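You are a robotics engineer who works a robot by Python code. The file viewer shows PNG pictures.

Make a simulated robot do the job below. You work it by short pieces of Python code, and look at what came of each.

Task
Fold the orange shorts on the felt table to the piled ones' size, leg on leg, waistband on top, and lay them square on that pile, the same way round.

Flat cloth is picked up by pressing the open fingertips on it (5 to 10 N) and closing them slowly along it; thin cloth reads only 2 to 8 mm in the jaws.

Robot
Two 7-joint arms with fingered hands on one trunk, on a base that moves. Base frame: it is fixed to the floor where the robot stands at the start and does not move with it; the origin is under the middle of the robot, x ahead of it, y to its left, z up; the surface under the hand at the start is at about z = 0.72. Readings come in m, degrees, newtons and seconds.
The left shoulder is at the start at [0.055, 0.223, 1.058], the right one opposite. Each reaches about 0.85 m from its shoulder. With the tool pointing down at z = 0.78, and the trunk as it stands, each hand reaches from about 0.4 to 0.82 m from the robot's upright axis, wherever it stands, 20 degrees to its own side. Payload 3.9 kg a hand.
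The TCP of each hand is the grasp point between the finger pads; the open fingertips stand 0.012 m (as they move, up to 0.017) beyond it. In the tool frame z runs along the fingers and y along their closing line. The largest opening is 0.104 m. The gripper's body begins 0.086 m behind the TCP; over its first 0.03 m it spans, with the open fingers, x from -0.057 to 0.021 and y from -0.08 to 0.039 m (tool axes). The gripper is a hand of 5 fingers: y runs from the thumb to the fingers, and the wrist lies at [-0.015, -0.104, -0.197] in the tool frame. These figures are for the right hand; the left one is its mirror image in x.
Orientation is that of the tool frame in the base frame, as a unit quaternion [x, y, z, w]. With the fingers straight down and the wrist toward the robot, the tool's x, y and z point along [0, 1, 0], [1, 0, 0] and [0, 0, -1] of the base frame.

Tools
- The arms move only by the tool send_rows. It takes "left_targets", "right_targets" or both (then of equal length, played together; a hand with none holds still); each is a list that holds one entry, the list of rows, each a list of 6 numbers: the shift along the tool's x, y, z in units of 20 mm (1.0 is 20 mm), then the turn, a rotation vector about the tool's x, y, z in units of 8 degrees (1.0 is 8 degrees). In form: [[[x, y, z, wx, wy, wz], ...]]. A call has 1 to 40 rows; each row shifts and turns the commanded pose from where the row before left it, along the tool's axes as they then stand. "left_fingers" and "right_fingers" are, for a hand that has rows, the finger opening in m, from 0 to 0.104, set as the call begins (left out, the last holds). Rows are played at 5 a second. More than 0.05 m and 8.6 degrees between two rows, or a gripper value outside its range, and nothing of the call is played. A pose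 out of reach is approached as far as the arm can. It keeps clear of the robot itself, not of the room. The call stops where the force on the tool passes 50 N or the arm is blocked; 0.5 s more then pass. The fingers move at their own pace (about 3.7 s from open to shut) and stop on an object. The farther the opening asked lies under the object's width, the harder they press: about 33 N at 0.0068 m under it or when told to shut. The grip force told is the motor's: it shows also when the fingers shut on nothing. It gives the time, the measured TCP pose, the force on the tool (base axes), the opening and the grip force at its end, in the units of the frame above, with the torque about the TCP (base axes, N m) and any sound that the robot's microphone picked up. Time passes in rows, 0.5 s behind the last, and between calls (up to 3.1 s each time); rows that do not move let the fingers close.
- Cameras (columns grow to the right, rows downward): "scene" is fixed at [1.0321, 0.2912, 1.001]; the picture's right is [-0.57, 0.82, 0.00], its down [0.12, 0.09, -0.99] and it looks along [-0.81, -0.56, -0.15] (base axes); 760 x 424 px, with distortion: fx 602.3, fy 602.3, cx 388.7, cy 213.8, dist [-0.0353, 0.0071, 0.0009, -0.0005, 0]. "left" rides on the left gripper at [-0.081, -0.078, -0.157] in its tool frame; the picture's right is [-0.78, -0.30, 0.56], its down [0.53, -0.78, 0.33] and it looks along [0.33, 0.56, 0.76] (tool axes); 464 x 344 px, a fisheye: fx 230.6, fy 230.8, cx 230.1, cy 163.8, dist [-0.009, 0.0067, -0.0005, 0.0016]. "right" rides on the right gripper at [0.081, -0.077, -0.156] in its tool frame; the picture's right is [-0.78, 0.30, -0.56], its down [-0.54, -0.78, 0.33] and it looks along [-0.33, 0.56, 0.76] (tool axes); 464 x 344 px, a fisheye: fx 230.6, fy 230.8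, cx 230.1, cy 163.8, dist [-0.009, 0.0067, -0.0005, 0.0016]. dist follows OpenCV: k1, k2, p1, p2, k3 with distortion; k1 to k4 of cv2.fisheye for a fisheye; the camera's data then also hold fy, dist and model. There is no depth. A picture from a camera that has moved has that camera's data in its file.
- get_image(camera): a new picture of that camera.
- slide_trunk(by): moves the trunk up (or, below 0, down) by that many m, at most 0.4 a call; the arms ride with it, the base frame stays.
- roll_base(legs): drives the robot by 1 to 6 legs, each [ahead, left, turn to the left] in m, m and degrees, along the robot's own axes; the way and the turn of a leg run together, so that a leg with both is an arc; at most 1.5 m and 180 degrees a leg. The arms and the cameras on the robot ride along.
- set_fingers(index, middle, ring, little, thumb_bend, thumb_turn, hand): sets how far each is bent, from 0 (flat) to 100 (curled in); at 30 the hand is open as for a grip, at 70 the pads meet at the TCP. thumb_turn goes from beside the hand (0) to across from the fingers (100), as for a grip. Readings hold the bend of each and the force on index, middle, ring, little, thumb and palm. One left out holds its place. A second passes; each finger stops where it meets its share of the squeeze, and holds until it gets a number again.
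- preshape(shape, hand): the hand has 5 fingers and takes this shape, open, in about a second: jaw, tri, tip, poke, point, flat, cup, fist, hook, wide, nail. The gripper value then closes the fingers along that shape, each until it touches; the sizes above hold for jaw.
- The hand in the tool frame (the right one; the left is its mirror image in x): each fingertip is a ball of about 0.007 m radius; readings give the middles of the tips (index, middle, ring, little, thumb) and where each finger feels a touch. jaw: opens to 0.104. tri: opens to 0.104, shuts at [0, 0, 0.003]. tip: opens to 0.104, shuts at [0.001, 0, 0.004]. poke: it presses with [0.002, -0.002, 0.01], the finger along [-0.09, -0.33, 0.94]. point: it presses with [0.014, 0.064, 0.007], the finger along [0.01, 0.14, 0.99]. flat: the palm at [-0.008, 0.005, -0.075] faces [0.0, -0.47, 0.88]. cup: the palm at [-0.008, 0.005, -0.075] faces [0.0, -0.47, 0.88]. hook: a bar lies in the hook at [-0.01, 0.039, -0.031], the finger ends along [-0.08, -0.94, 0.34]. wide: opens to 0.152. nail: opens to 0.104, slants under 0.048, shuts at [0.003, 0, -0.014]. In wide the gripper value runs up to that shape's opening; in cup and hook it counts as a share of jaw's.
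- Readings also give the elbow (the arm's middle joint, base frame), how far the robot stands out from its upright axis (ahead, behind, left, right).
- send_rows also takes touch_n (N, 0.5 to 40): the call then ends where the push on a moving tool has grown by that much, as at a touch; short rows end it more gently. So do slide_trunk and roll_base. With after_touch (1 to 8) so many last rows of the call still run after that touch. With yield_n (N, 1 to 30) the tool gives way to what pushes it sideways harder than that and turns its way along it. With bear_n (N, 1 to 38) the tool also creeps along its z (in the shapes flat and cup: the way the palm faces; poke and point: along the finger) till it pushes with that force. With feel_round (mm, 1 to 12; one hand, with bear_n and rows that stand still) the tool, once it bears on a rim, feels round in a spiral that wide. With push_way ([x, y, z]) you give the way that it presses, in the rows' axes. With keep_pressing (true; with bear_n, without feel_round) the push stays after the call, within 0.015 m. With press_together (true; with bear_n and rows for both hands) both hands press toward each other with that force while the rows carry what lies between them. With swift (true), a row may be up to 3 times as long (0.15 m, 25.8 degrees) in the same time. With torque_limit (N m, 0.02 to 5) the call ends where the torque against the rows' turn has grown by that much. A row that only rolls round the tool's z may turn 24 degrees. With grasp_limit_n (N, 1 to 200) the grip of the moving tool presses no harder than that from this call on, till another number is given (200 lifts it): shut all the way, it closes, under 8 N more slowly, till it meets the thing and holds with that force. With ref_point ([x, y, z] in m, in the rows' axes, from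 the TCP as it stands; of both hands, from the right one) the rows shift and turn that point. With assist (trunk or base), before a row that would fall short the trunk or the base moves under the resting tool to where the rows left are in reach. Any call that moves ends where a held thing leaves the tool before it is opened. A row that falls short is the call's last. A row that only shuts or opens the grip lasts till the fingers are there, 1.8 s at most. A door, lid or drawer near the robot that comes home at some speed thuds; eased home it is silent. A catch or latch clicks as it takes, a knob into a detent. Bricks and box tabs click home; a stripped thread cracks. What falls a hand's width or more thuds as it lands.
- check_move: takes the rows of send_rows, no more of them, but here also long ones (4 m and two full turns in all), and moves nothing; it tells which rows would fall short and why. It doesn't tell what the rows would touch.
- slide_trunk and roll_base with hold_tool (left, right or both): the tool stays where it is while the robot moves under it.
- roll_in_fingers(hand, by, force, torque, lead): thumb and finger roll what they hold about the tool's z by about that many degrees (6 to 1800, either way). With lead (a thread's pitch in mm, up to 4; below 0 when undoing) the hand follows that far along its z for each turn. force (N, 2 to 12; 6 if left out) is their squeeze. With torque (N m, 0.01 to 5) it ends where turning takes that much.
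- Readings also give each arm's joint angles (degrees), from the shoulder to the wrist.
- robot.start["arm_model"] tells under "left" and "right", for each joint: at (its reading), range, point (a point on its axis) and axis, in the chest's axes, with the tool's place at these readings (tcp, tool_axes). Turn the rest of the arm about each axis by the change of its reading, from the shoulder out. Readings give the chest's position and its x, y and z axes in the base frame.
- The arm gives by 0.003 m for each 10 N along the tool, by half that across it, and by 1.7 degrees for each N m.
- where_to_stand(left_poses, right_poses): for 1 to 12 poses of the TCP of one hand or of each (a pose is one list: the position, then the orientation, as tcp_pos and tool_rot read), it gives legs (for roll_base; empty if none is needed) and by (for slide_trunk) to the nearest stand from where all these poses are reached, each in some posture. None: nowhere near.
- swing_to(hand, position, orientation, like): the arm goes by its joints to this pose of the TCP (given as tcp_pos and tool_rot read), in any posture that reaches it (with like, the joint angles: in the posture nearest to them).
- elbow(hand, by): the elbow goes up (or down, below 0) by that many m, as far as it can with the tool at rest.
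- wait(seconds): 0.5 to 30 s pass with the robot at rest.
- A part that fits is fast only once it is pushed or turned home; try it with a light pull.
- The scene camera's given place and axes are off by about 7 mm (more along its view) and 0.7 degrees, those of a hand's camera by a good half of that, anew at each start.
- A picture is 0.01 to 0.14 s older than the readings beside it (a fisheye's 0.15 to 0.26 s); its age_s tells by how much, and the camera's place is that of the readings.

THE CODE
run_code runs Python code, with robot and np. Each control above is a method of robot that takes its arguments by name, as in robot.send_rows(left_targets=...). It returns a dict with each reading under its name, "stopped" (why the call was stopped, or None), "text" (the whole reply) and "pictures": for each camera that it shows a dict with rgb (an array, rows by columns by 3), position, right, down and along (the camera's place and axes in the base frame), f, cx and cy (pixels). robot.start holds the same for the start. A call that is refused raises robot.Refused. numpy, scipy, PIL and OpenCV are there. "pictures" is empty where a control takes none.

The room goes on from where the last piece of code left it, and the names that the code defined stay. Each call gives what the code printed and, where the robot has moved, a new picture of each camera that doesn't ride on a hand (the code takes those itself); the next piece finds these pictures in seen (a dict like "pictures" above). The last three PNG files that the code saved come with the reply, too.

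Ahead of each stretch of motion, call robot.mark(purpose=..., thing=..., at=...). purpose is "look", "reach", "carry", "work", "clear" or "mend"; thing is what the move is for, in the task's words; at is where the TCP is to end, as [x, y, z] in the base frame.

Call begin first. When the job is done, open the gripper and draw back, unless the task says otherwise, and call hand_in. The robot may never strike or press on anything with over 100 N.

Request:
begin()

```text
The code runs in /workdir/runs/start0.
t: 0.0
left_tcp_pos: [0.5387, 0.1553, 0.9494]
left_tool_rot: [0.707, 0.707, -0.001, -0.001]
left_ft_force: [0.0, 0.0, 0.0]
left_wrist_torque: [0.0, 0.0, 0.0]
left_finger_gap: 0.1037
left_grip_force: 0.2
left_shape: jaw
left_bend: [30.0, 30.0, 30.0, 30.0, 30.0, 97.0]
left_finger forces: [0.0, 0.0, 0.0, 0.1, 0.0, 0.0]
left_fingertips: [[-0.0064, 0.0571, 0.0032], [0.0111, 0.0599, 0.0039], [0.0272, 0.06, 0.0002], [0.0435, 0.058, -0.0188], [-0.0002, -0.0589, 0.0019]]
left_joint angles: [90.3, 40.6, -62.0, 110.5, 57.3, -96.5, 59.6]
left_elbow: [0.314, 0.423, 1.028]
right_tcp_pos: [0.3821, -0.3289, 0.976]
right_tool_rot: [0.707, 0.707, -0.001, -0.002]
right_ft_force: [0.0, 0.0, 0.0]
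right_wrist_torque: [0.0, 0.0, 0.0]
right_finger_gap: 0.1037
right_grip_force: 0.1
right_shape: jaw
right_bend: [30.0, 30.0, 30.0, 30.0, 30.0, 97.0]
right_finger forces: [0.1, 0.0, 0.0, 0.1, 0.0, 0.1]
right_fingertips: [[0.0069, 0.0577, 0.0027], [-0.0108, 0.0596, 0.0045], [-0.0289, 0.0593, -0.0003], [-0.0424, 0.0562, -0.0194], [-0.0001, -0.0593, 0.0018]]
right_joint angles: [50.0, 81.6, -9.2, 135.2, -99.4, 92.4, -134.0]
right_elbow: [0.103, -0.547, 1.033]
trunk travel left (down, up): [-0.182, 0.21]
robot x, y, heading: [-0.0037, 0.0014, 0.3]
stands out: [0.62, 0.42, 0.5, 0.62]
chest position: [0.0167, -0.0009, 1.064]
chest axes: [[0.9875, 0.0002, -0.1577], [0.0, 1.0, 0.0008], [0.1577, -0.0008, 0.9875]]
at 0 s; pictures: scene
```

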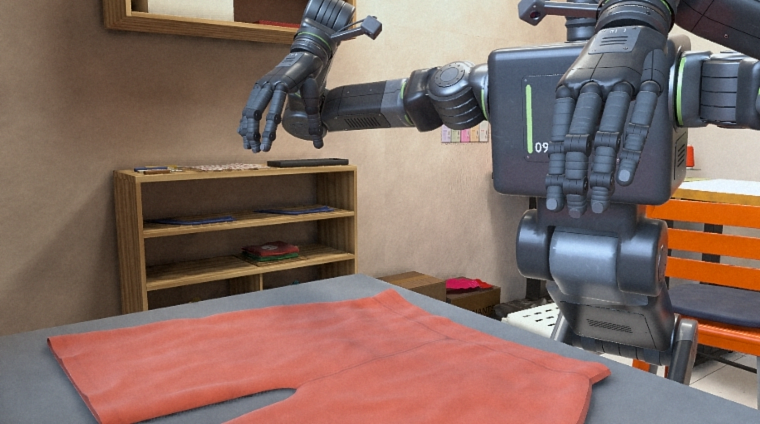

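```python
from PIL import Image
import cv2
print(robot.start.keys())
print(robot.start['arm_model'])
P={}
for c in ['scene','left','right']:
    r=robot.get_image(camera=c)
    p=r['pictures'][c]
    P[c]=p
    print(c,{k:v for k,v in p.items() if k!='rgb'})
    im=Image.fromarray(p['rgb']); im=im.resize((im.width*2,im.height*2),Image.LANCZOS); im.save(f'{c}0.png')
```

```text
dict_keys(['stopped', 'text', 't', 'left_tcp_pos', 'left_tool_rot', 'left_ft_force', 'left_wrist_torque', 'left_finger_gap', 'left_grip_force', 'left_shape', 'left_bend', 'left_finger forces', 'left_fingertips', 'left_joint angles', 'left_elbow', 'right_tcp_pos', 'right_tool_rot', 'right_ft_force', 'right_wrist_torque', 'right_finger_gap', 'right_grip_force', 'right_shape', 'right_bend', 'right_finger forces', 'right_fingertips', 'right_joint angles', 'right_elbow', 'trunk travel left (down, up)', 'robot x, y, heading', 'stands out', 'chest position', 'chest axes', 'pictures', 'arm_model'])
{'left': {'at': [90.32, 40.56, -61.99, 110.55, 57.26, -96.53, 59.59], 'range': [[-66.0, 170.0], [-23.0, 147.0], [-147.0, 147.0], [2.0, 144.0], [-164.0, 164.0], [-115.0, 115.0], [-172.0, 172.0]], 'point': [[0.0386, 0.1544, 0.0003], [0.0386, 0.2239, 0.0003], [0.1133, 0.2878, 0.0007], [0.299, 0.4235, 0.0113], [0.3431, 0.3481, 0.0575], [0.3982, 0.1721, 0.1484], [0.4378, 0.1721, 0.1102]], 'axis': [[-0.0001, -1.0, 0.0008], [-0.0068, 0.0008, 1.0], [-0.7598, -0.6501, -0.0046], [0.3112, -0.3575, -0.8805], [-0.2678, 0.856, -0.4422], [-0.5987, -0.5075, -0.6197], [-0.7195, 0.0007, 0.6945]], 'slides': [False, False, False, False, False, False, False], 'tcp': [0.5323, 0.1569, -0.03], 'tool_axes': [[-0.0005, 1.0, -0.0016], [0.9876, 0.0007, 0.1567], [0.1567, -0.0015, -0.9876]]}, 'right': {'at': [49.98, 81.65, -9.22, 135.2, -99.44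, 92.37, -134.03], 'range': [[-66.0, 170.0], [-23.0, 147.0], [-147.0, 147.0], [2.0, 144.0], [-164.0, 164.0], [-115.0, 115.0], [-172.0, 172.0]], 'point': [[0.0386, -0.1526, 0.0006], [0.0386, -0.2222, 0.0007], [0.0495, -0.3194, -0.0084], [0.0901, -0.5458, -0.0165], [0.1463, -0.4899, 0.0425], [0.2395, -0.3421, 0.1509], [0.279, -0.3421, 0.1126]], 'axis': [[-0.0001, -1.0, 0.0008], [-0.6421, -0.0006, -0.7666], [0.1112, -0.9895, -0.0925], [-0.6458, -0.1427, 0.75], [0.4533, 0.7188, 0.5271], [-0.5001, 0.6946, -0.5171], [0.7184, -0.0006, -0.6956]], 'slides': [False, False, False, False, False, False, False], 'tcp': [0.3733, -0.3272, -0.0278], 'tool_axes': [[0.0001, 1.0, -0.0008], [0.9879, 0.0001, 0.1552], [0.1552, -0.0008, -0.9879]]}}
scene {'position': array([1.0321, 0.2912, 1.001 ]), 'right': array([-0.5693,  0.8221,  0.    ]), 'down': array([ 0.1231,  0.0852, -0.9887]), 'along': array([-0.8129, -0.5629, -0.1497]), 'f': 602.3, 'cx': 388.7, 'cy': 213.8, 'fy': 602.3, 'dist': array([-0.0353,  0.0071,  0.0009, -0.0005,  0.    ]), 'model': 'radial', 'age_s': 0.064}
left {'position': array([0.4606, 0.0739, 1.1062]), 'right': array([-0.2972, -0.7763, -0.5559]), 'down': array([-0.7778,  0.5345, -0.3306]), 'along': array([ 0.5538,  0.3341, -0.7627]), 'f': 230.6, 'cx': 230.1, 'cy': 163.8, 'fy': 230.8, 'dist': array([-0.009 ,  0.0067, -0.0005,  0.0016]), 'model': 'fisheye', 'age_s': 0.2}
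right {'position': array([ 0.3049, -0.2478,  1.1331]), 'right': array([ 0.298 , -0.7765,  0.5552]), 'down': array([-0.7782, -0.5344, -0.3297]), 'along': array([ 0.5528, -0.3339, -0.7636]), 'f': 230.6, 'cx': 230.1, 'cy': 163.8, 'fy': 230.8, 'dist': array([-0.009 ,  0.0067, -0.0005,  0.0016]), 'model': 'fisheye', 'age_s': 0.162}
at 0 s; pictures: scene0.png, left0.png, right0.png
```

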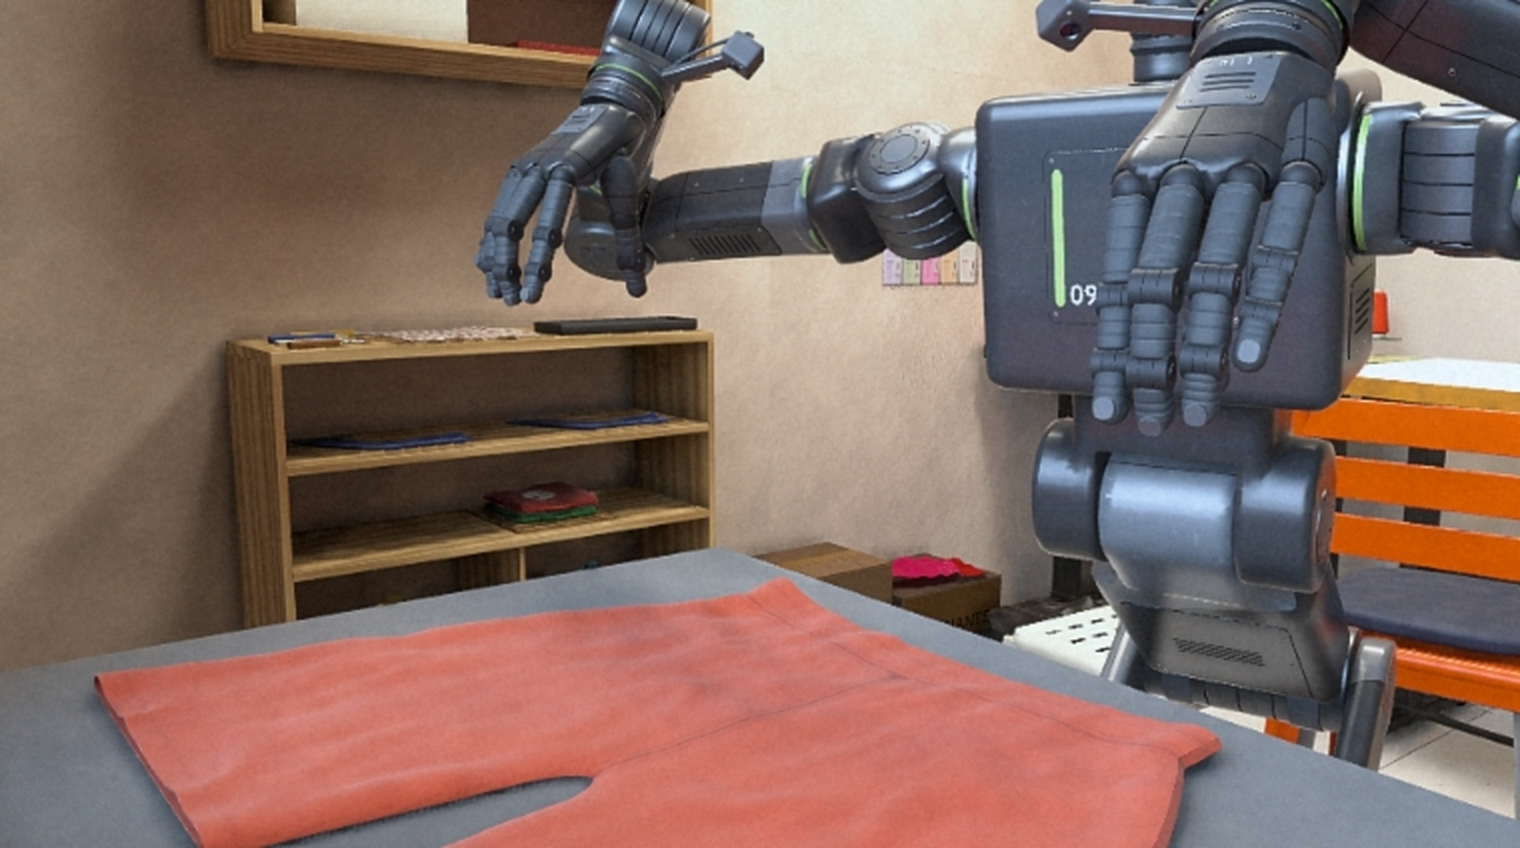

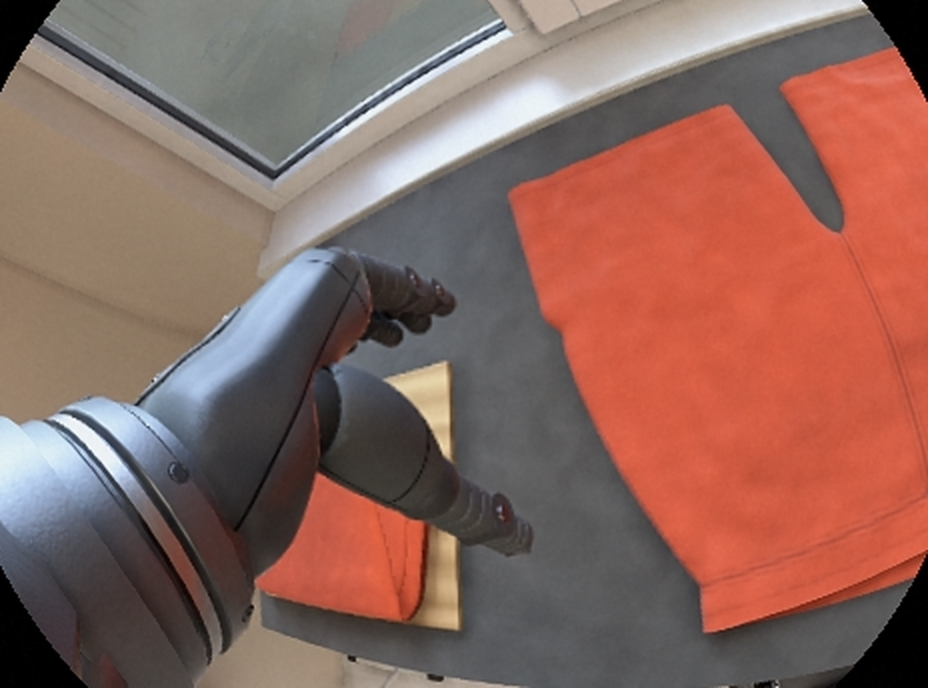

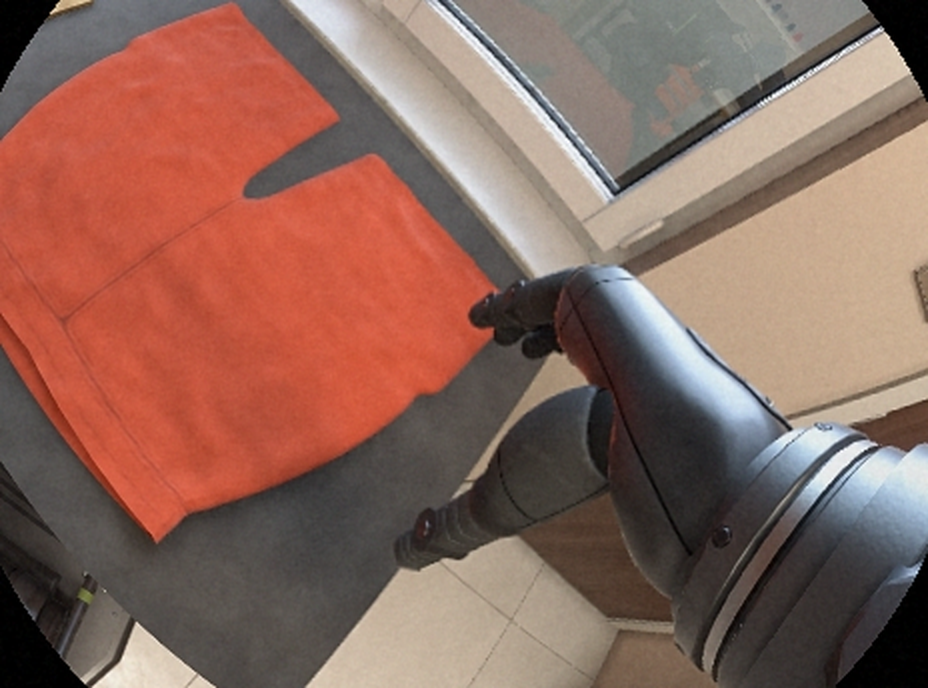

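```python
from scipy.spatial.transform import Rotation as Rot
def project(p,X):
    X=np.asarray(X,float); d=X-p['position']
    x=d@p['right']; y=d@p['down']; z=d@p['along']
    k=p['dist']
    if p['model']=='fisheye':
        r=np.hypot(x,y); th=np.arctan2(r,z)
        td=th*(1+k[0]*th**2+k[1]*th**4+k[2]*th**6+k[3]*th**8)
        s=td/np.maximum(r,1e-9)
        u=p['f']*x*s+p['cx']; v=p['fy']*y*s+p['cy']
        bad=th>1.5
    else:
        zz=np.maximum(z,1e-6); a=x/zz;b=y/zz;r2=a*a+b*b
        rad=1+k[0]*r2+k[1]*r2**2+k[4]*r2**3
        u=p['f']*(a*rad+2*k[2]*a*b+k[3]*(r2+2*a*a))+p['cx']
        v=p['fy']*(b*rad+k[2]*(r2+2*b*b)+2*k[3]*a*b)+p['cy']
        bad=(z<0.01)|(r2>2)
    u=np.where(bad,-100,u); v=np.where(bad,-100,v)
    return np.stack([u,v],-1)
def ray(p,u,v):
    K=np.array([[p['f'],0,p['cx']],[0,p['fy'],p['cy']],[0,0,1]])
    pts=np.array([[[u,v]]],float)
    if p['model']=='fisheye': n=cv2.fisheye.undistortPoints(pts,K,np.array(p['dist'],float))[0,0]
    else: n=cv2.undistortPoints(pts,K,np.array(p['dist'],float))[0,0]
    d=n[0]*p['right']+n[1]*p['down']+p['along']
    return d/np.linalg.norm(d)
def onplane(p,u,v,z):
    d=ray(p,u,v); t=(z-p['position'][2])/d[2]; return p['position']+t*d
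def tri(obs):
    A=np.zeros((3,3));b=np.zeros(3)
    for p,u,v in obs:
        d=ray(p,u,v);M=np.eye(3)-np.outer(d,d);A+=M;b+=M@p['position']
    X=np.linalg.solve(A,b)
    return X,[np.round(project(p,X)-[u,v],1) for p,u,v in obs]
def ortho(p,z,xr=(0.25,1.05),yr=(-0.55,0.65),s=1000,grid=True,step=0.05):
    # up = +x, left = +y
    xs=np.arange(xr[1],xr[0],-1/s); ys=np.arange(yr[1],yr[0],-1/s)
    Y,X=np.meshgrid(ys,xs)
    uv=project(p,np.stack([X,Y,np.full_like(X,z)],-1)).astype(np.float32)
    im=cv2.remap(np.ascontiguousarray(p['rgb']),uv[...,0],uv[...,1],cv2.INTER_CUBIC)
    if grid:
        ov=im.copy()
        for x in np.arange(np.ceil(xr[0]/step)*step,xr[1],step):
            r=int(round((xr[1]-x)*s)); cv2.line(ov,(0,r),(im.shape[1],r),(0,255,255),1)
        for y in np.arange(np.ceil(yr[0]/step)*step,yr[1],step):
            c=int(round((yr[1]-y)*s)); cv2.line(ov,(c,0),(c,im.shape[0]),(0,255,255),1)
        im=cv2.addWeighted(ov,0.25,im,0.75,0)
        for x in np.arange(np.ceil(xr[0]/step)*step,xr[1],step):
            r=int(round((xr[1]-x)*s)); cv2.putText(im,f'{x:.2f}',(2,r+4),0,0.4,(255,255,255),1)
        for y in np.arange(np.ceil(yr[0]/step)*step,yr[1],step):
            c=int(round((yr[1]-y)*s)); cv2.putText(im,f'{y:.2f}',(c-16,12),0,0.35,(255,255,255),1)
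    return im
def save(im,n): Image.fromarray(im).save(n)
for c in P: save(ortho(P[c],0.725),f'o_{c}.png')
# triangulate corners (2x coordinates)
def h(c,u,v): return (P[c],(u+.5)/2-.5,(v+.5)/2-.5)
print('crotch',tri([h('left',839,232),h('right',245,193),h('scene',594,778)]))
print('waist R',tri([h('right',158,542),h('scene',785,578)]))
print('waist L',tri([h('left',704,632),h('scene',1222,742)]))
print('hem R in',tri([h('left',780,86),h('right',376,154)]))
print('hem L in',tri([h('left',728,104),h('right',340,120)]))
print('hem L out',tri([h('left',509,192),h('right',235,3)]))
```

```text
crotch (array([ 0.59273495, -0.13405436,  0.71781831]), [array([ 2.7, -0.5]), array([-1.4, -1.8]), array([-1.6,  3.3])])
waist R (array([ 0.25623034, -0.24335106,  0.73583405]), [array([-2. ,  0.2]), array([-2.2,  0.1])])
waist L (array([0.37299706, 0.13781525, 0.73038665]), [array([ 1.5, -1.3]), array([ 2.7, -0.4])])
hem R in (array([ 0.78084076, -0.22895782,  0.69851323]), [array([0.2, 0.5]), array([ 0.4, -0.3])])
hem L in (array([ 0.79933265, -0.15847384,  0.69777129]), [array([0.5, 1.4]), array([ 1. , -0.8])])
hem L out (array([0.89472873, 0.12347851, 0.69359249]), [array([-0. , -0.1]), array([-0.1,  0.1])])
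at 0 s; pictures: o_scene.png, o_left.png, o_right.png
```

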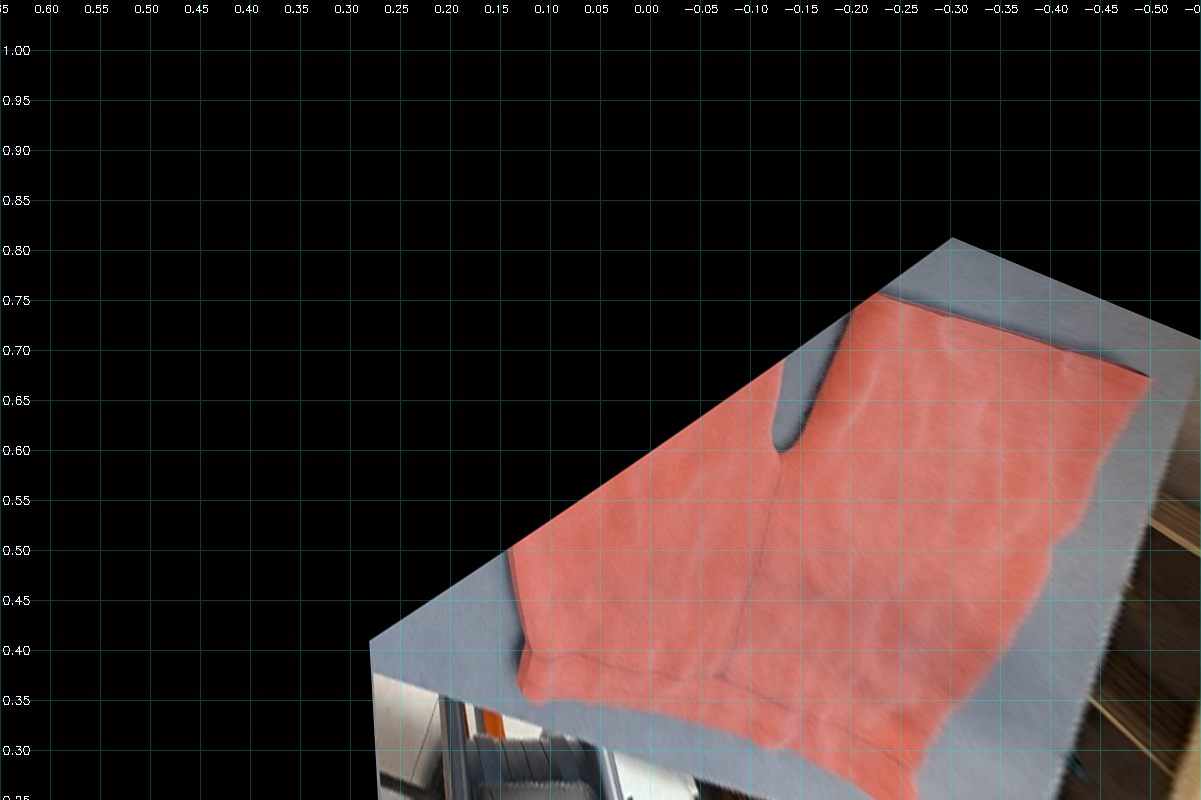

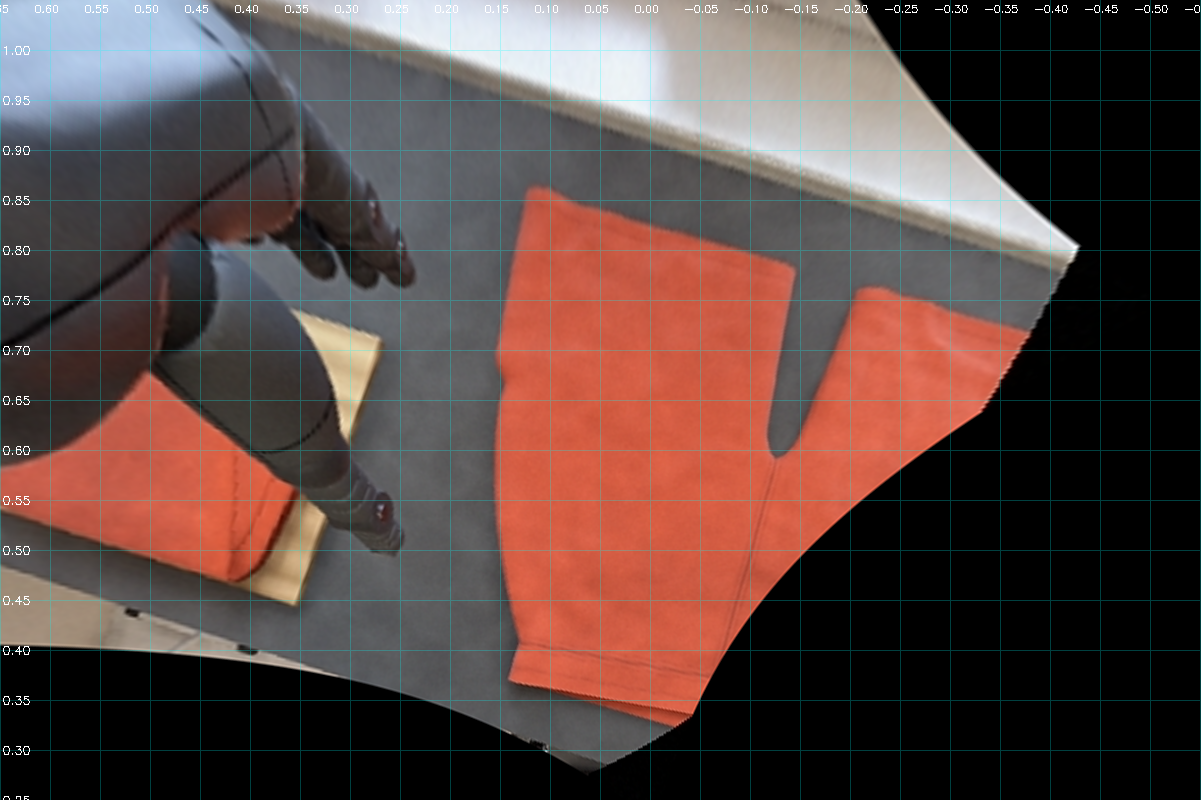

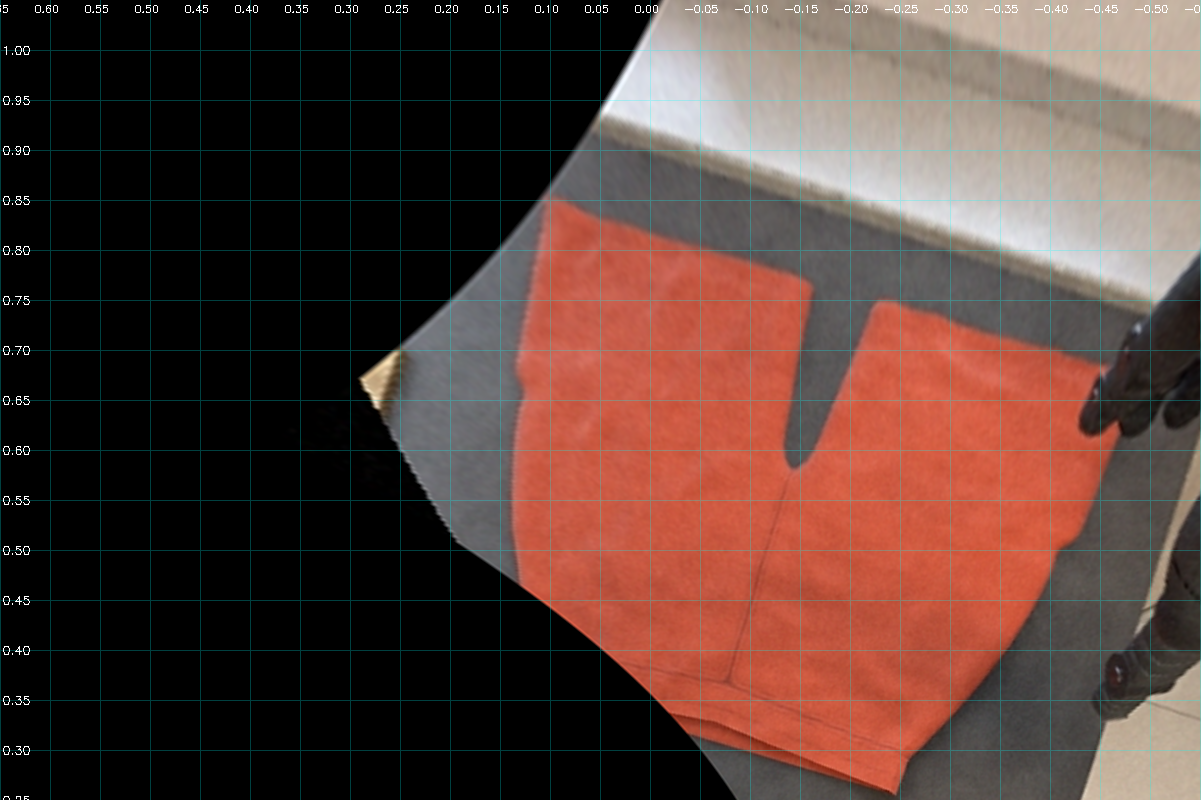

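```python
def crop(p,box,k,n):
    im=Image.fromarray(p['rgb']).crop(box); im=im.resize((im.width*k,im.height*k),Image.BICUBIC); im.save(n)
crop(P['left'],(110,170,260,344),6,'c1.png')
save(ortho(P['left'],0.75,xr=(0.35,0.85),yr=(0.2,0.8),s=1600),'c2.png')
crop(P['scene'],(360,270,640,424),5,'c3.png')
```

```text
at 0 s; pictures: c1.png, c2.png, c3.png
```

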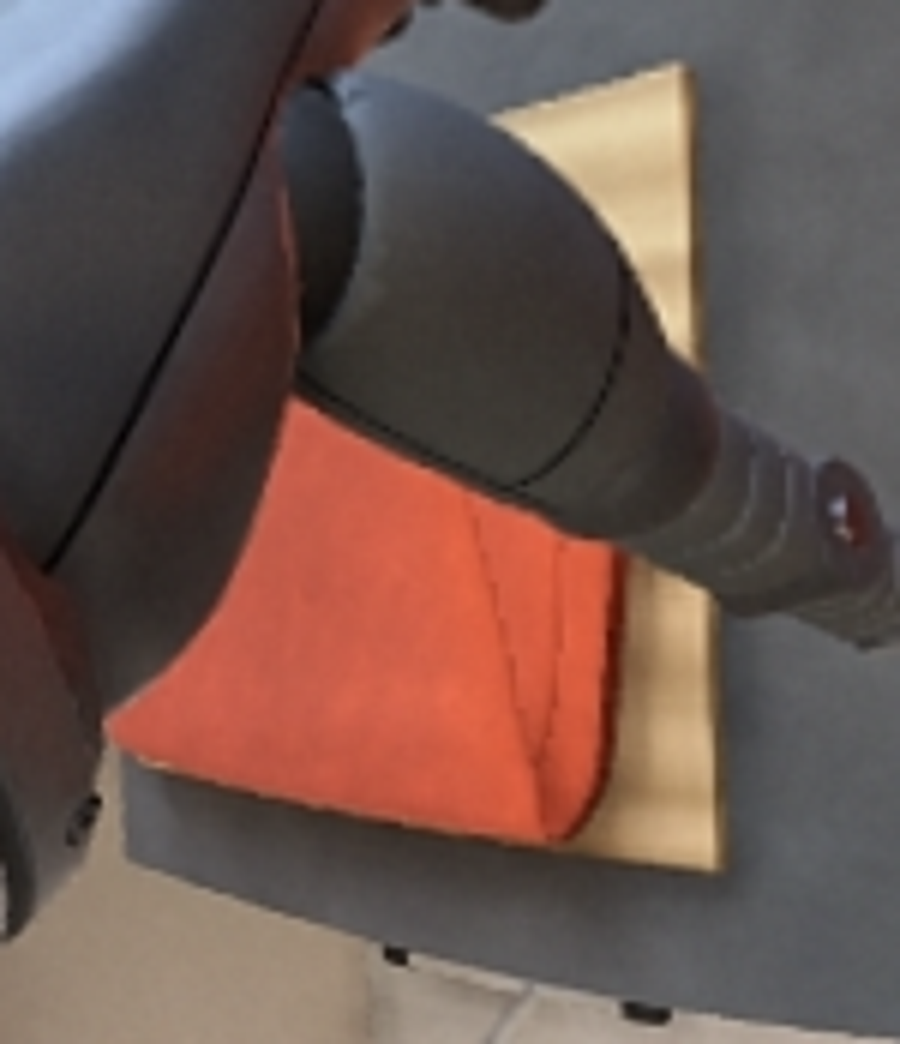

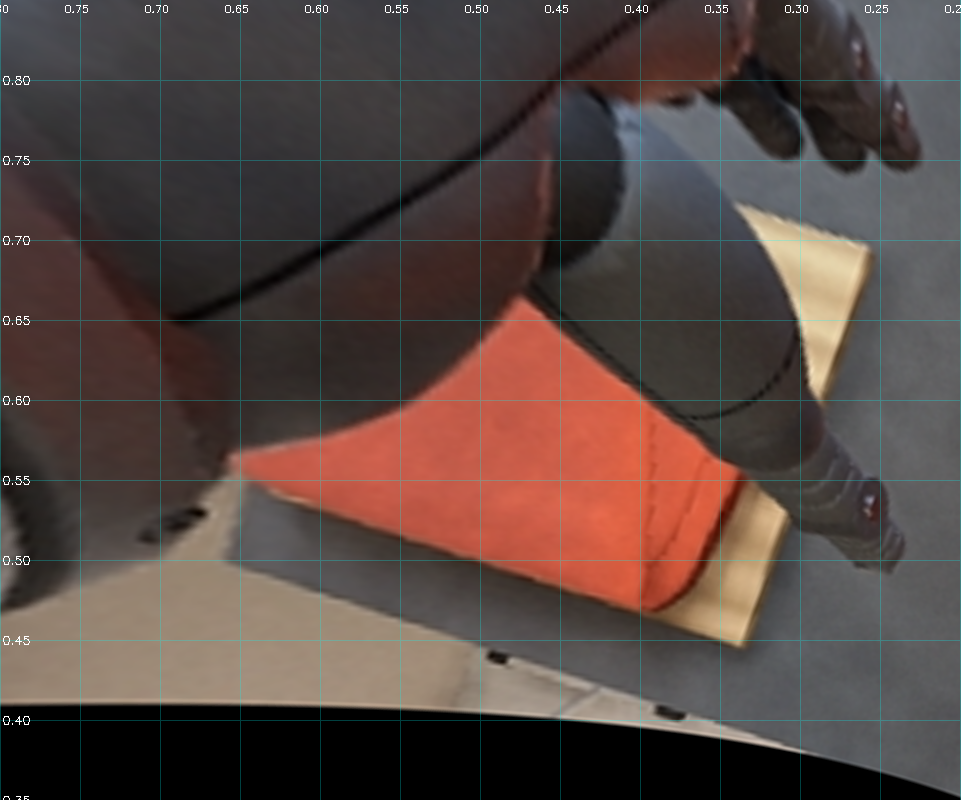

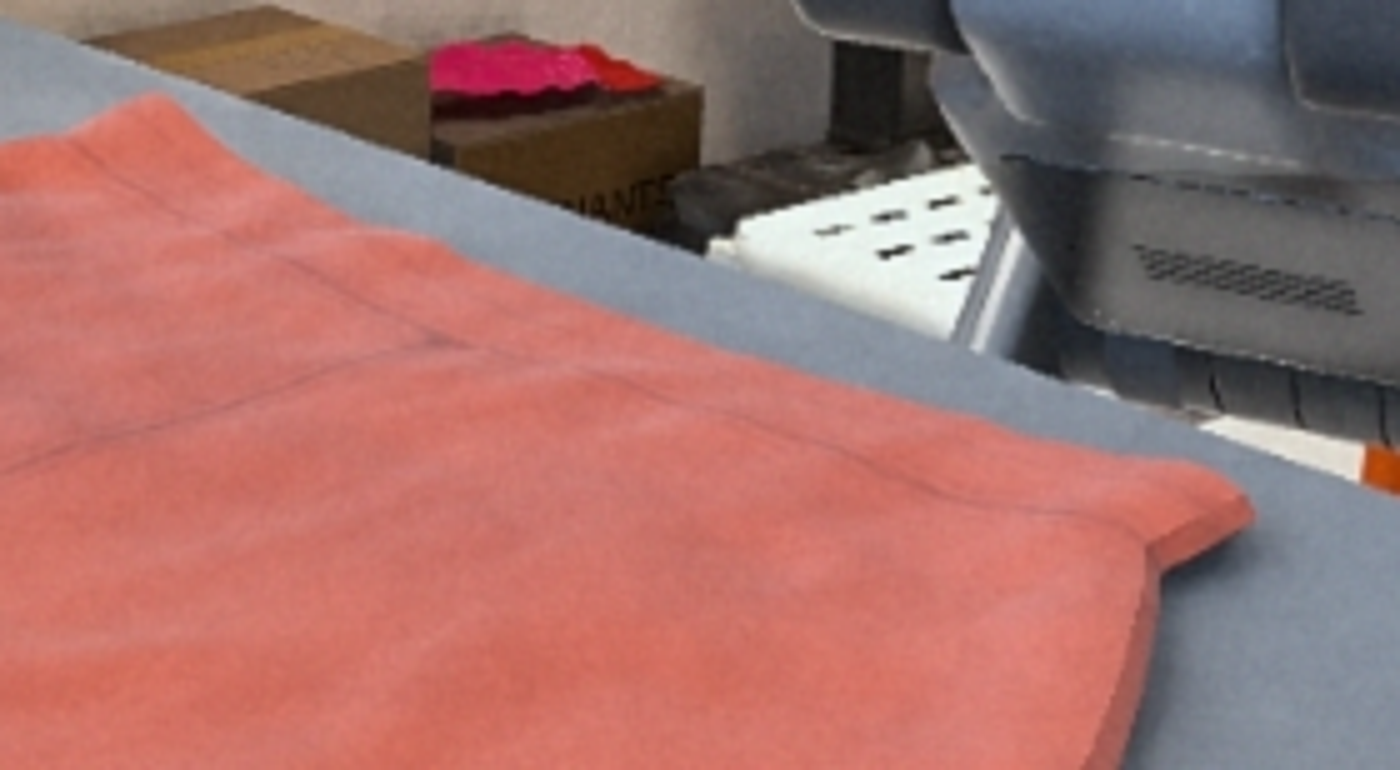

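```python
from scipy.optimize import least_squares
AM=robot.start['arm_model']
for s in AM:
    pts=np.array(AM[s]['point']); print(s,np.linalg.norm(np.diff(pts,axis=0),axis=1).round(3))
def fk(side,q,links=False):
    m=AM[side]; R=np.eye(3); t=np.zeros(3); L=[]
    for i in range(7):
        a=np.array(m['axis'][i]); a=a/np.linalg.norm(a); p=np.array(m['point'][i])
        L.append(R@p+t)
        Ri=Rot.from_rotvec(a*np.radians(q[i]-m['at'][i])).as_matrix()
        t=R@(p-Ri@p)+t; R=R@Ri
    pos=R@np.array(m['tcp'])+t; Rt=R@np.array(m['tool_axes']).T
    return (pos,Rt,np.array(L)) if links else (pos,Rt)
S=robot.start
Cp=np.array(S['chest position']); CR=np.array(S['chest axes']).T
for s in AM:
    p,R,L=fk(s,S[s+'_joint angles'],True); print(s,(CR@p+Cp).round(4),(CR@R).round(3).tolist(),(L@CR.T+Cp).round(3))
# table direction from edges
def pl(c,u,v,z): return onplane(*h(c,u,v),z)
a=pl('scene',722,548,0.72);b=pl('scene',1519,830,0.72);c=pl('scene',0,671,0.72)
print('table corner',a,b,c, np.degrees(np.arctan2(*(b-a)[1::-1])),np.degrees(np.arctan2(*(c-a)[1::-1])))
for z in (0.72,0.73):
  for n,(c,u,v) in dict(wL=('left',704,632),wLs=('scene',1222,742),wR=('right',158,542),wRs=('scene',785,578),crL=('left',839,232),crR=('right',245,193),crS=('scene',594,778),wcR=('right',65,322),wcS=('scene',895,677),hLo=('left',509,192),hLoR=('right',235,3),hLi=('left',728,104),hLiR=('right',340,120),hRi=('left',780,86),hRiR=('right',376,154),hRo=('scene',95,678)).items():
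    X=pl(c,u,v,z); th=np.radians(-16); print(z,n,X.round(3),np.round([X[0]*np.cos(th)+X[1]*np.sin(th),-X[0]*np.sin(th)+X[1]*np.cos(th)],3))
```

```text
left [0.069 0.098 0.23  0.099 0.206 0.055]
right [0.07  0.098 0.23  0.099 0.206 0.055]
left [0.5377 0.1565 0.9503] [[-0.002, 1.0, -0.002], [1.0, 0.002, -0.001], [-0.001, -0.002, -1.0]] [[0.055 0.154 1.058]
 [0.055 0.223 1.058]
 [0.129 0.287 1.047]
 [0.314 0.423 1.028]
 [0.365 0.347 1.067]
 [0.434 0.172 1.148]
 [0.467 0.172 1.104]]
right [ 0.3809 -0.3277  0.9775] [[-0.0, 1.0, -0.003], [1.0, 0.0, 0.001], [0.001, -0.003, -1.0]] [[ 0.055 -0.153  1.058]
 [ 0.055 -0.223  1.058]
 [ 0.064 -0.32   1.048]
 [ 0.103 -0.547  1.033]
 [ 0.168 -0.491  1.082]
 [ 0.277 -0.343  1.175]
 [ 0.31  -0.343  1.131]]
table corner [ 0.15527394 -0.37989896  0.72      ] [0.37826561 0.27971203 0.72      ] [ 0.70027036 -0.57524964  0.72      ] 71.32138332599573 -19.719912084342596
0.72 wL [0.369 0.143 0.72 ] [0.316 0.239]
0.72 wLs [0.35 0.13 0.72] [0.301 0.221]
0.72 wR [ 0.256 -0.246  0.72 ] [ 0.314 -0.166]
0.72 wRs [ 0.207 -0.273  0.72 ] [ 0.274 -0.205]
0.72 crL [ 0.594 -0.128  0.72 ] [0.607 0.041]
0.72 crR [ 0.589 -0.14   0.72 ] [0.605 0.028]
0.72 crS [ 0.589 -0.135  0.72 ] [0.604 0.033]
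0.72 wcR [ 0.37  -0.078  0.72 ] [0.377 0.027]
0.72 wcS [ 0.364 -0.078  0.72 ] [0.371 0.025]
0.72 hLo [0.867 0.12  0.72 ] [0.8   0.355]
0.72 hLoR [0.86  0.101 0.72 ] [0.799 0.334]
0.72 hLi [ 0.785 -0.148  0.72 ] [0.795 0.074]
0.72 hLiR [ 0.769 -0.163  0.72 ] [0.784 0.056]
0.72 hRi [ 0.765 -0.214  0.72 ] [0.795 0.005]
0.72 hRiR [ 0.756 -0.23   0.72 ] [ 0.79  -0.012]
0.72 hRo [ 0.669 -0.509  0.72 ] [ 0.784 -0.305]
0.73 wL [0.372 0.141 0.73 ] [0.319 0.238]
0.73 wLs [0.375 0.135 0.73 ] [0.323 0.233]
0.73 wR [ 0.258 -0.246  0.73 ] [ 0.315 -0.166]
0.73 wRs [ 0.236 -0.253  0.73 ] [ 0.297 -0.178]
0.73 crL [ 0.591 -0.122  0.73 ] [0.602 0.045]
0.73 crR [ 0.583 -0.142  0.73 ] [0.599 0.024]
0.73 crS [ 0.605 -0.12   0.73 ] [0.615 0.051]
0.73 wcR [ 0.368 -0.082  0.73 ] [0.376 0.023]
0.73 wcS [ 0.387 -0.065  0.73 ] [0.39  0.045]
0.73 hLo [0.856 0.119 0.73 ] [0.79 0.35]
0.73 hLoR [0.846 0.093 0.73 ] [0.788 0.323]
0.73 hLi [ 0.777 -0.142  0.73 ] [0.786 0.077]
0.73 hLiR [ 0.758 -0.165  0.73 ] [0.774 0.051]
0.73 hRi [ 0.758 -0.206  0.73 ] [0.785 0.01 ]
0.73 hRiR [ 0.745 -0.23   0.73 ] [ 0.779 -0.016]
0.73 hRo [ 0.682 -0.481  0.73 ] [ 0.788 -0.274]
at 0 s; pictures: none, as the robot has not moved
```

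```python
TH=np.radians(-16.0)
RT=Rot.from_euler('z',TH).as_matrix()      # table axes (u,v,z) in base frame
def B(u,v,z): return RT@np.array([u,v,z])
def T(X): return RT.T@np.asarray(X)
R0=np.array([[0,1,0],[1,0,0],[0,0,-1.]]).T
def ori(yaw,fwd=0,lat=0):
    # yaw: heading of tool y from table u (deg); fwd: fingers lean to +u; lat: fingers lean to +v
    return RT@Rot.from_euler('x',lat,degrees=True).as_matrix()@Rot.from_euler('y',-fwd,degrees=True).as_matrix()@Rot.from_euler('z',yaw,degrees=True).as_matrix()@R0
last=robot.start
def pose(side,r=None):
    r=r or last
    return np.array(r[side+'_tcp_pos']),Rot.from_quat(r[side+'_tool_rot']).as_matrix()
def torows(p0,R0_,poses):
    rows=[];p,R=p0,R0_
    for q,Q in poses:
        rows.append(list(R.T@(q-p)/0.02)+list(np.degrees(Rot.from_matrix(R.T@Q).as_rotvec())/8)); p,R=q,Q
    return [[float(x) for x in r] for r in rows]
def virt(ps,u,v,hd):
    # poses as they'd look if base stood at table (u,v), heading hd from table u; mapped to present base
    x,y,h0=last['robot x, y, heading']
    Rv=Rot.from_euler('z',TH+np.radians(hd)).as_matrix(); Rc=Rot.from_euler('z',np.radians(h0)).as_matrix()
    return [(Rc@Rv.T@(p-B(u,v,0))+[x,y,0],Rc@Rv.T@R) for p,R in ps]
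def chk(Lp=None,Rp=None,stand=None):
    kw={}
    for s,ps in (('left',Lp),('right',Rp)):
        if ps is None: continue
        if stand: ps=virt(ps,*stand)
        kw[s+'_targets']=[torows(*pose(s),ps)]
    return robot.check_move(**kw)
far=[(B(0.76,0.32,0.80),ori(-60,15)),(B(0.76,0.32,0.735),ori(-60,15))]
near=[(B(0.35,0.21,0.80),ori(80)),(B(0.35,0.21,0.735),ori(80))]
for st in [(0,0,16),(0.03,0.1,-20),(0.03,0.2,-20)]:
    r=chk(far,near,st); print(st,r['text']); 
print(r.keys())
def q7(p,R): return [float(x) for x in list(p)+list(Rot.from_matrix(R).as_quat())]
r=robot.where_to_stand(left_poses=[q7(*far[1]),q7(B(0.76,-0.26,0.745),ori(-60,15))],right_poses=[q7(*near[1]),q7(B(0.35,-0.15,0.745),ori(80))]); print(r['text'])
```

```text
(0, 0, 16) left hand would fall short: row 1, 2 (row 1: the arm is stretched; short by 0.06 m and 15.0 degrees; the last pose is in reach with the trunk moved by -0.15 m; with assist the robot looks for a place from which the rows are in reach)
left fingertips at the last pose, as now bent (base frame): [[0.823, 0.047, 0.74], [0.839, 0.05, 0.743], [0.854, 0.054, 0.751], [0.863, 0.062, 0.772], [0.801, 0.161, 0.727]]
right fingertips at the last pose, as now bent (base frame): [[0.409, 0.164, 0.733], [0.425, 0.158, 0.732], [0.44, 0.15, 0.736], [0.453, 0.142, 0.755], [0.364, 0.056, 0.734]]
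(0.03, 0.1, -20) right hand would fall short: row 1 (row 1: joint 4 at its end (1 is at the shoulder); short by 0.482 m and 82.0 degrees; another posture of the arm reaches the last pose; with assist the robot looks for a place from which the rows are in reach)
left fingertips at the last pose, as now bent (base frame): [[0.645, 0.42, 0.739], [0.656, 0.432, 0.742], [0.666, 0.444, 0.75], [0.668, 0.456, 0.771], [0.56, 0.5, 0.726]]
right fingertips at the last pose, as now bent (base frame): [[0.241, 0.272, 0.732], [0.258, 0.276, 0.731], [0.275, 0.279, 0.735], [0.29, 0.28, 0.754], [0.268, 0.158, 0.733]]
(0.03, 0.2, -20) right hand would fall short: row 1 (row 1: joint 4 at its end (1 is at the shoulder); short by 0.36 m and 73.0 degrees; another posture of the arm reaches the last pose; with assist the robot looks for a place from which the rows are in reach)
left fingertips at the last pose, as now bent (base frame): [[0.679, 0.326, 0.739], [0.691, 0.339, 0.742], [0.701, 0.351, 0.75], [0.703, 0.362, 0.772], [0.595, 0.406, 0.726]]
right fingertips at the last pose, as now bent (base frame): [[0.276, 0.178, 0.732], [0.293, 0.182, 0.731], [0.309, 0.185, 0.736], [0.324, 0.186, 0.755], [0.303, 0.064, 0.734]]
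dict_keys(['stopped', 'text', 'right hand would fall short', 'left fingertips at the last pose, as now bent (base frame)', 'right fingertips at the last pose, as now bent (base frame)', 'pictures'])
legs: [[0.15, 0.075, 0.0], [0.0, 0.0, -60.0]]
by: 0.0
at 0 s; pictures: scene
```

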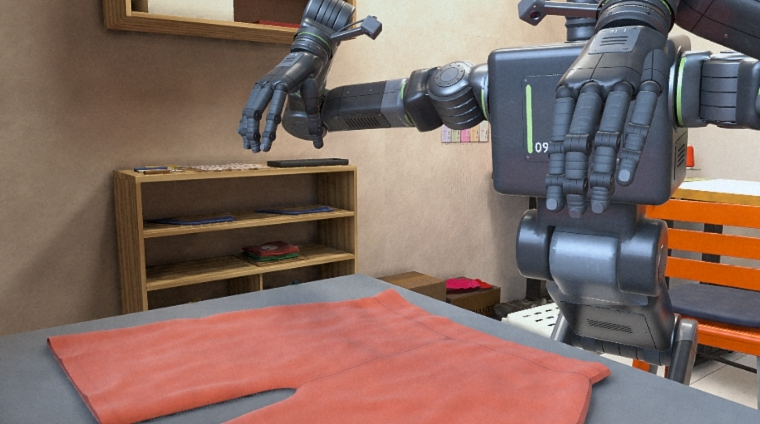

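```python
def short(r):
    return ' | '.join(l for l in r['text'].split('\n') if 'fingertips' not in l)
for x in (0.76,0.78,0.80,0.82,0.84,0.86,0.88,0.90):
    r=chk([(np.array([x,0.223,0.735]),R0)],None); print(x,short(r))
VC=0.032
def arc1(n=10,yF=(60,75),yN=(-80,-80),fF=(15,20),latF=(0,0),latN=(0,0),uF=0.76,vF=0.32,uN=0.35,vN=0.21,k=0.8):
    F=[];N=[]
    for s in np.linspace(0,1,n+1):
        a=np.pi*s; li=lambda p:p[0]+(p[1]-p[0])*s
        rF=vF-VC; rN=vN-VC
        F.append((B(uF,VC+rF*np.cos(a),0.735+0.015*s+k*rF*np.sin(a)),ori(li(yF),li(fF),li(latF))))
        N.append((B(uN,VC+rN*np.cos(a),0.735+0.015*s+k*rN*np.sin(a)),ori(li(yN),0,li(latN))))
    return F,N
F,N=arc1()
up=lambda P,d:(P[0]+[0,0,d],P[1])
for st in [(0,0,16),(0.0,0.15,16),(0.05,0.12,10),(0.05,0.15,16),(0.06,0.18,16),(0.08,0.15,16),(0.08,0.18,10)]:
    r=chk([up(N[0],0.1)]+N,[up(F[0],0.1)]+F,st); print(st,short(r))
```

```text
0.76 every row is in reach
0.78 every row is in reach
0.8 left hand would fall short: row 1 (row 1: the arm is stretched; short by 0.024 m and 0.0 degrees; the last pose is in reach with the trunk moved by -0.15 m; with assist the robot looks for a place from which the rows are in reach)
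0.82 left hand would fall short: row 1 (row 1: the arm is stretched; short by 0.046 m and 0.0 degrees; the last pose is in reach with the trunk moved by -0.15 m; with assist the robot looks for a place from which the rows are in reach)
0.84 left hand would fall short: row 1 (row 1: the arm is stretched; short by 0.068 m and 0.0 degrees; the last pose is in reach with the trunk moved by -0.1 m; with assist the robot looks for a place from which the rows are in reach)
0.86 left hand would fall short: row 1 (row 1: the arm is stretched; short by 0.091 m and 0.0 degrees; the last pose is in reach with the trunk moved by -0.15 m; with assist the robot looks for a place from which the rows are in reach)
0.88 left hand would fall short: row 1 (row 1: the arm is stretched; short by 0.11 m and 0.0 degrees; no clear posture reaches the last pose from here; it does with the base 0.1 m ahead and 0.0 to the left and the trunk moved by -0.15; with assist the robot looks for a place from which the rows are in reach)
0.9 left hand would fall short: row 1 (row 1: the arm is stretched; short by 0.131 m and 0.0 degrees; no clear posture reaches the last pose from here; it does with the base 0.1 m ahead and 0.0 to the left and the trunk moved by -0.15; with assist the robot looks for a place from which the rows are in reach)
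(0, 0, 16) right hand would fall short: row 1, 2, 3, 4, 5, 6, 7, 8, 9, 10, 11, 12 (row 1: joint 7 at its end (1 is at the shoulder); short by 0.106 m and 8.0 degrees; another posture of the arm reaches the last pose; with assist the robot looks for a place from which the rows are in reach)
(0.0, 0.15, 16) left hand would fall short: row 10, 11, 12 (row 10: joint 2 at its end (1 is at the shoulder); short by 0.024 m and 0.0 degrees; no clear posture reaches the last pose from here; it does with the base -0.071 m ahead and -0.071 to the left; it does with the tool turned by [-23.0, -19.0, 0.0] degrees about the base axes; with assist the robot looks for a place from which the rows are in reach) | right hand would fall short: row 1, 2, 3, 4, 5, 6, 7, 8, 9, 10, 11, 12 (row 1: joint 7 at its end (1 is at the shoulder); short by 0.067 m and 6.0 degrees; the last pose is in reach with the trunk moved by -0.05 m; with assist the robot looks for a place from which the rows are in reach)
(0.05, 0.12, 10) right hand would fall short: row 1, 2, 3, 4, 5, 6, 7, 8, 9, 10, 11, 12 (row 1: joint 7 at its end (1 is at the shoulder); short by 0.041 m and 4.0 degrees; another posture of the arm reaches the last pose; with assist the robot looks for a place from which the rows are in reach)
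(0.05, 0.15, 16) left hand would fall short: row 10, 11, 12 (row 10: joint 2 at its end (1 is at the shoulder); short by 0.023 m and 0.0 degrees; no clear posture reaches the last pose from here; it does with the base -0.071 m ahead and -0.071 to the left; it does with the tool turned by [-15.0, 1.0, 0.0] degrees about the base axes; with assist the robot looks for a place from which the rows are in reach) | right hand would fall short: row 1, 2, 3, 4, 5, 6, 7, 8, 9, 10, 11, 12 (row 1: joint 7 at its end (1 is at the shoulder); short by 0.014 m and 1.0 degrees; another posture of the arm reaches the last pose; with assist the robot looks for a place from which the rows are in reach)
(0.06, 0.18, 16) left hand would fall short: row 9, 10, 11, 12 (row 9: joint 2 at its end (1 is at the shoulder); short by 0.01 m and 0.0 degrees; no clear posture reaches the last pose from here; it does with the base -0.071 m ahead and -0.071 to the left; it does with the tool turned by [-30.0, 3.0, 0.0] degrees about the base axes; with assist the robot looks for a place from which the rows are in reach) | right hand would fall short: row 3, 4, 5, 6, 7, 8, 9, 10, 11, 12 (row 3: joint 7 at its end (1 is at the shoulder); short by 0.008 m and 0.0 degrees; another posture of the arm reaches the last pose; with assist the robot looks for a place from which the rows are in reach)
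(0.08, 0.15, 16) left hand would fall short: row 10, 11, 12 (row 10: joint 2 at its end (1 is at the shoulder); short by 0.028 m and 0.0 degrees; no clear posture reaches the last pose from here; it does with the base -0.071 m ahead and -0.071 to the left; it does with the tool turned by [-30.0, 3.0, 0.0] degrees about the base axes; with assist the robot looks for a place from which the rows are in reach) | right hand would fall short: row 5, 6, 7, 8, 9, 10, 11, 12 (row 5: joint 7 at its end (1 is at the shoulder); short by 0.082 m and 2.0 degrees; another posture of the arm reaches the last pose; with assist the robot looks for a place from which the rows are in reach)
(0.08, 0.18, 10) left hand would fall short: row 10, 11, 12 (row 10: joint 2 at its end (1 is at the shoulder); short by 0.026 m and 0.0 degrees; no clear posture reaches the last pose from here; it does with the base -0.071 m ahead and -0.071 to the left; it does with the tool turned by [-30.0, 0.0, 0.0] degrees about the base axes; with assist the robot looks for a place from which the rows are in reach) | right hand would fall short: row 3, 4, 5, 6, 7, 8, 9, 10, 11, 12 (row 3: joint 7 at its end (1 is at the shoulder); short by 0.018 m and 1.0 degrees; another posture of the arm reaches the last pose; with assist the robot looks for a place from which the rows are in reach)
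at 0 s; pictures: scene
```

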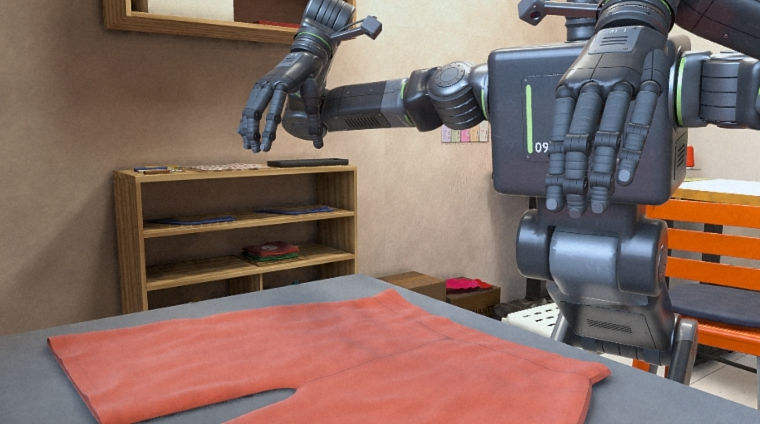

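```python
for u in (0.85,0.9,0.95,1.0,1.1,1.3):
    r=robot.where_to_stand(right_poses=[q7(B(u,-0.05,0.76),ori(0))]); print(u,r['text'].replace('\n',' '))
def chest_for(u,v,hd,dz=0):
    Rv=Rot.from_euler('z',TH+np.radians(hd)).as_matrix()
    return B(u,v,0)+Rv@(Cp+np.array([-0.45*dz,0,dz])),Rv@CR
def ik(side,p,R,q0,ch,w=0.002):
    cp,cr=ch; pt=cr.T@(p-cp); Rt=cr.T@R; rg=np.array(AM[side]['range'])
    q0=np.clip(np.array(q0,float),rg[:,0]+3.1,rg[:,1]-3.1)
    def f(q):
        a,b=fk(side,q); return np.r_[(a-pt)*100,Rot.from_matrix(Rt.T@b).as_rotvec()*20,w*(q-q0)]
    s=least_squares(f,q0,bounds=(rg[:,0]+3,rg[:,1]-3))
    a,b,L=fk(side,s.x,True)
    return s.x,np.linalg.norm(a-pt),np.degrees(Rot.from_matrix(Rt.T@b).magnitude()),L@cr.T+cp
qR=[70,20,-50,40,60,-50,0]; qL=[60,40,-50,120,60,-70,10]
for name,st,Fp,Np in [('start',(0.05,0.13,16),(B(.745,.315,.735),ori(65)),(B(.365,.21,.735),ori(-85))),
                      ('end',(0.03,-0.07,0),(B(.745,-.25,.75),ori(65,10,10)),(B(.365,-.15,.75),ori(-85)))]:
    ch=chest_for(*st)
    a=ik('right',*Fp,qR,ch); b=ik('left',*Np,qL,ch)
    print(name,'R',a[0].round(),round(a[1],4),round(a[2],1),T(a[3][3]).round(2),T(a[3][5]).round(2))
    print(name,'L',b[0].round(),round(b[1],4),round(b[2],1),T(b[3][3]).round(2),T(b[3][5]).round(2))
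crop(P['right'],(0,200,160,344),6,'c1.png')
```

```text
0.85 legs: [[0.15, 0.0, 0.0]] by: 0.0
0.9 legs: [[0.15, 0.0, 0.0]] by: -0.1
0.95 legs: [[0.15, 0.0, 0.0], [0.0, 0.0, 15.0]] by: -0.1
1.0 legs: [[0.15, 0.0, 0.0], [0.0, 0.0, 15.0]] by: -0.1
1.1 legs: [[0.375, -0.675, 0.0], [0.0, 0.0, 60.0]] by: -0.1
1.3 legs: [[0.375, -0.675, 0.0], [0.0, 0.0, 90.0]] by: -0.1
start R [ 84.  -8. -46.  10.  67. -53. -44.] 0.0003 0.1 [0.45 0.07 0.99] [0.71 0.21 0.93]
start L [ 55.  30. -66. 119.  72. -72. -25.] 0.0 0.0 [0.21 0.56 0.86] [0.37 0.32 0.93]
end R [ 74.  17. -34.  30.  84. -66. -75.] 0.0 0.0 [ 0.38 -0.38  0.94] [ 0.68 -0.38  0.92]
end L [ 58.  19. -70. 117.  56. -73.  -0.] 0.0 0.0 [0.33 0.24 0.86] [ 0.37 -0.04  0.95]
at 0 s; pictures: scene, c1.png
```

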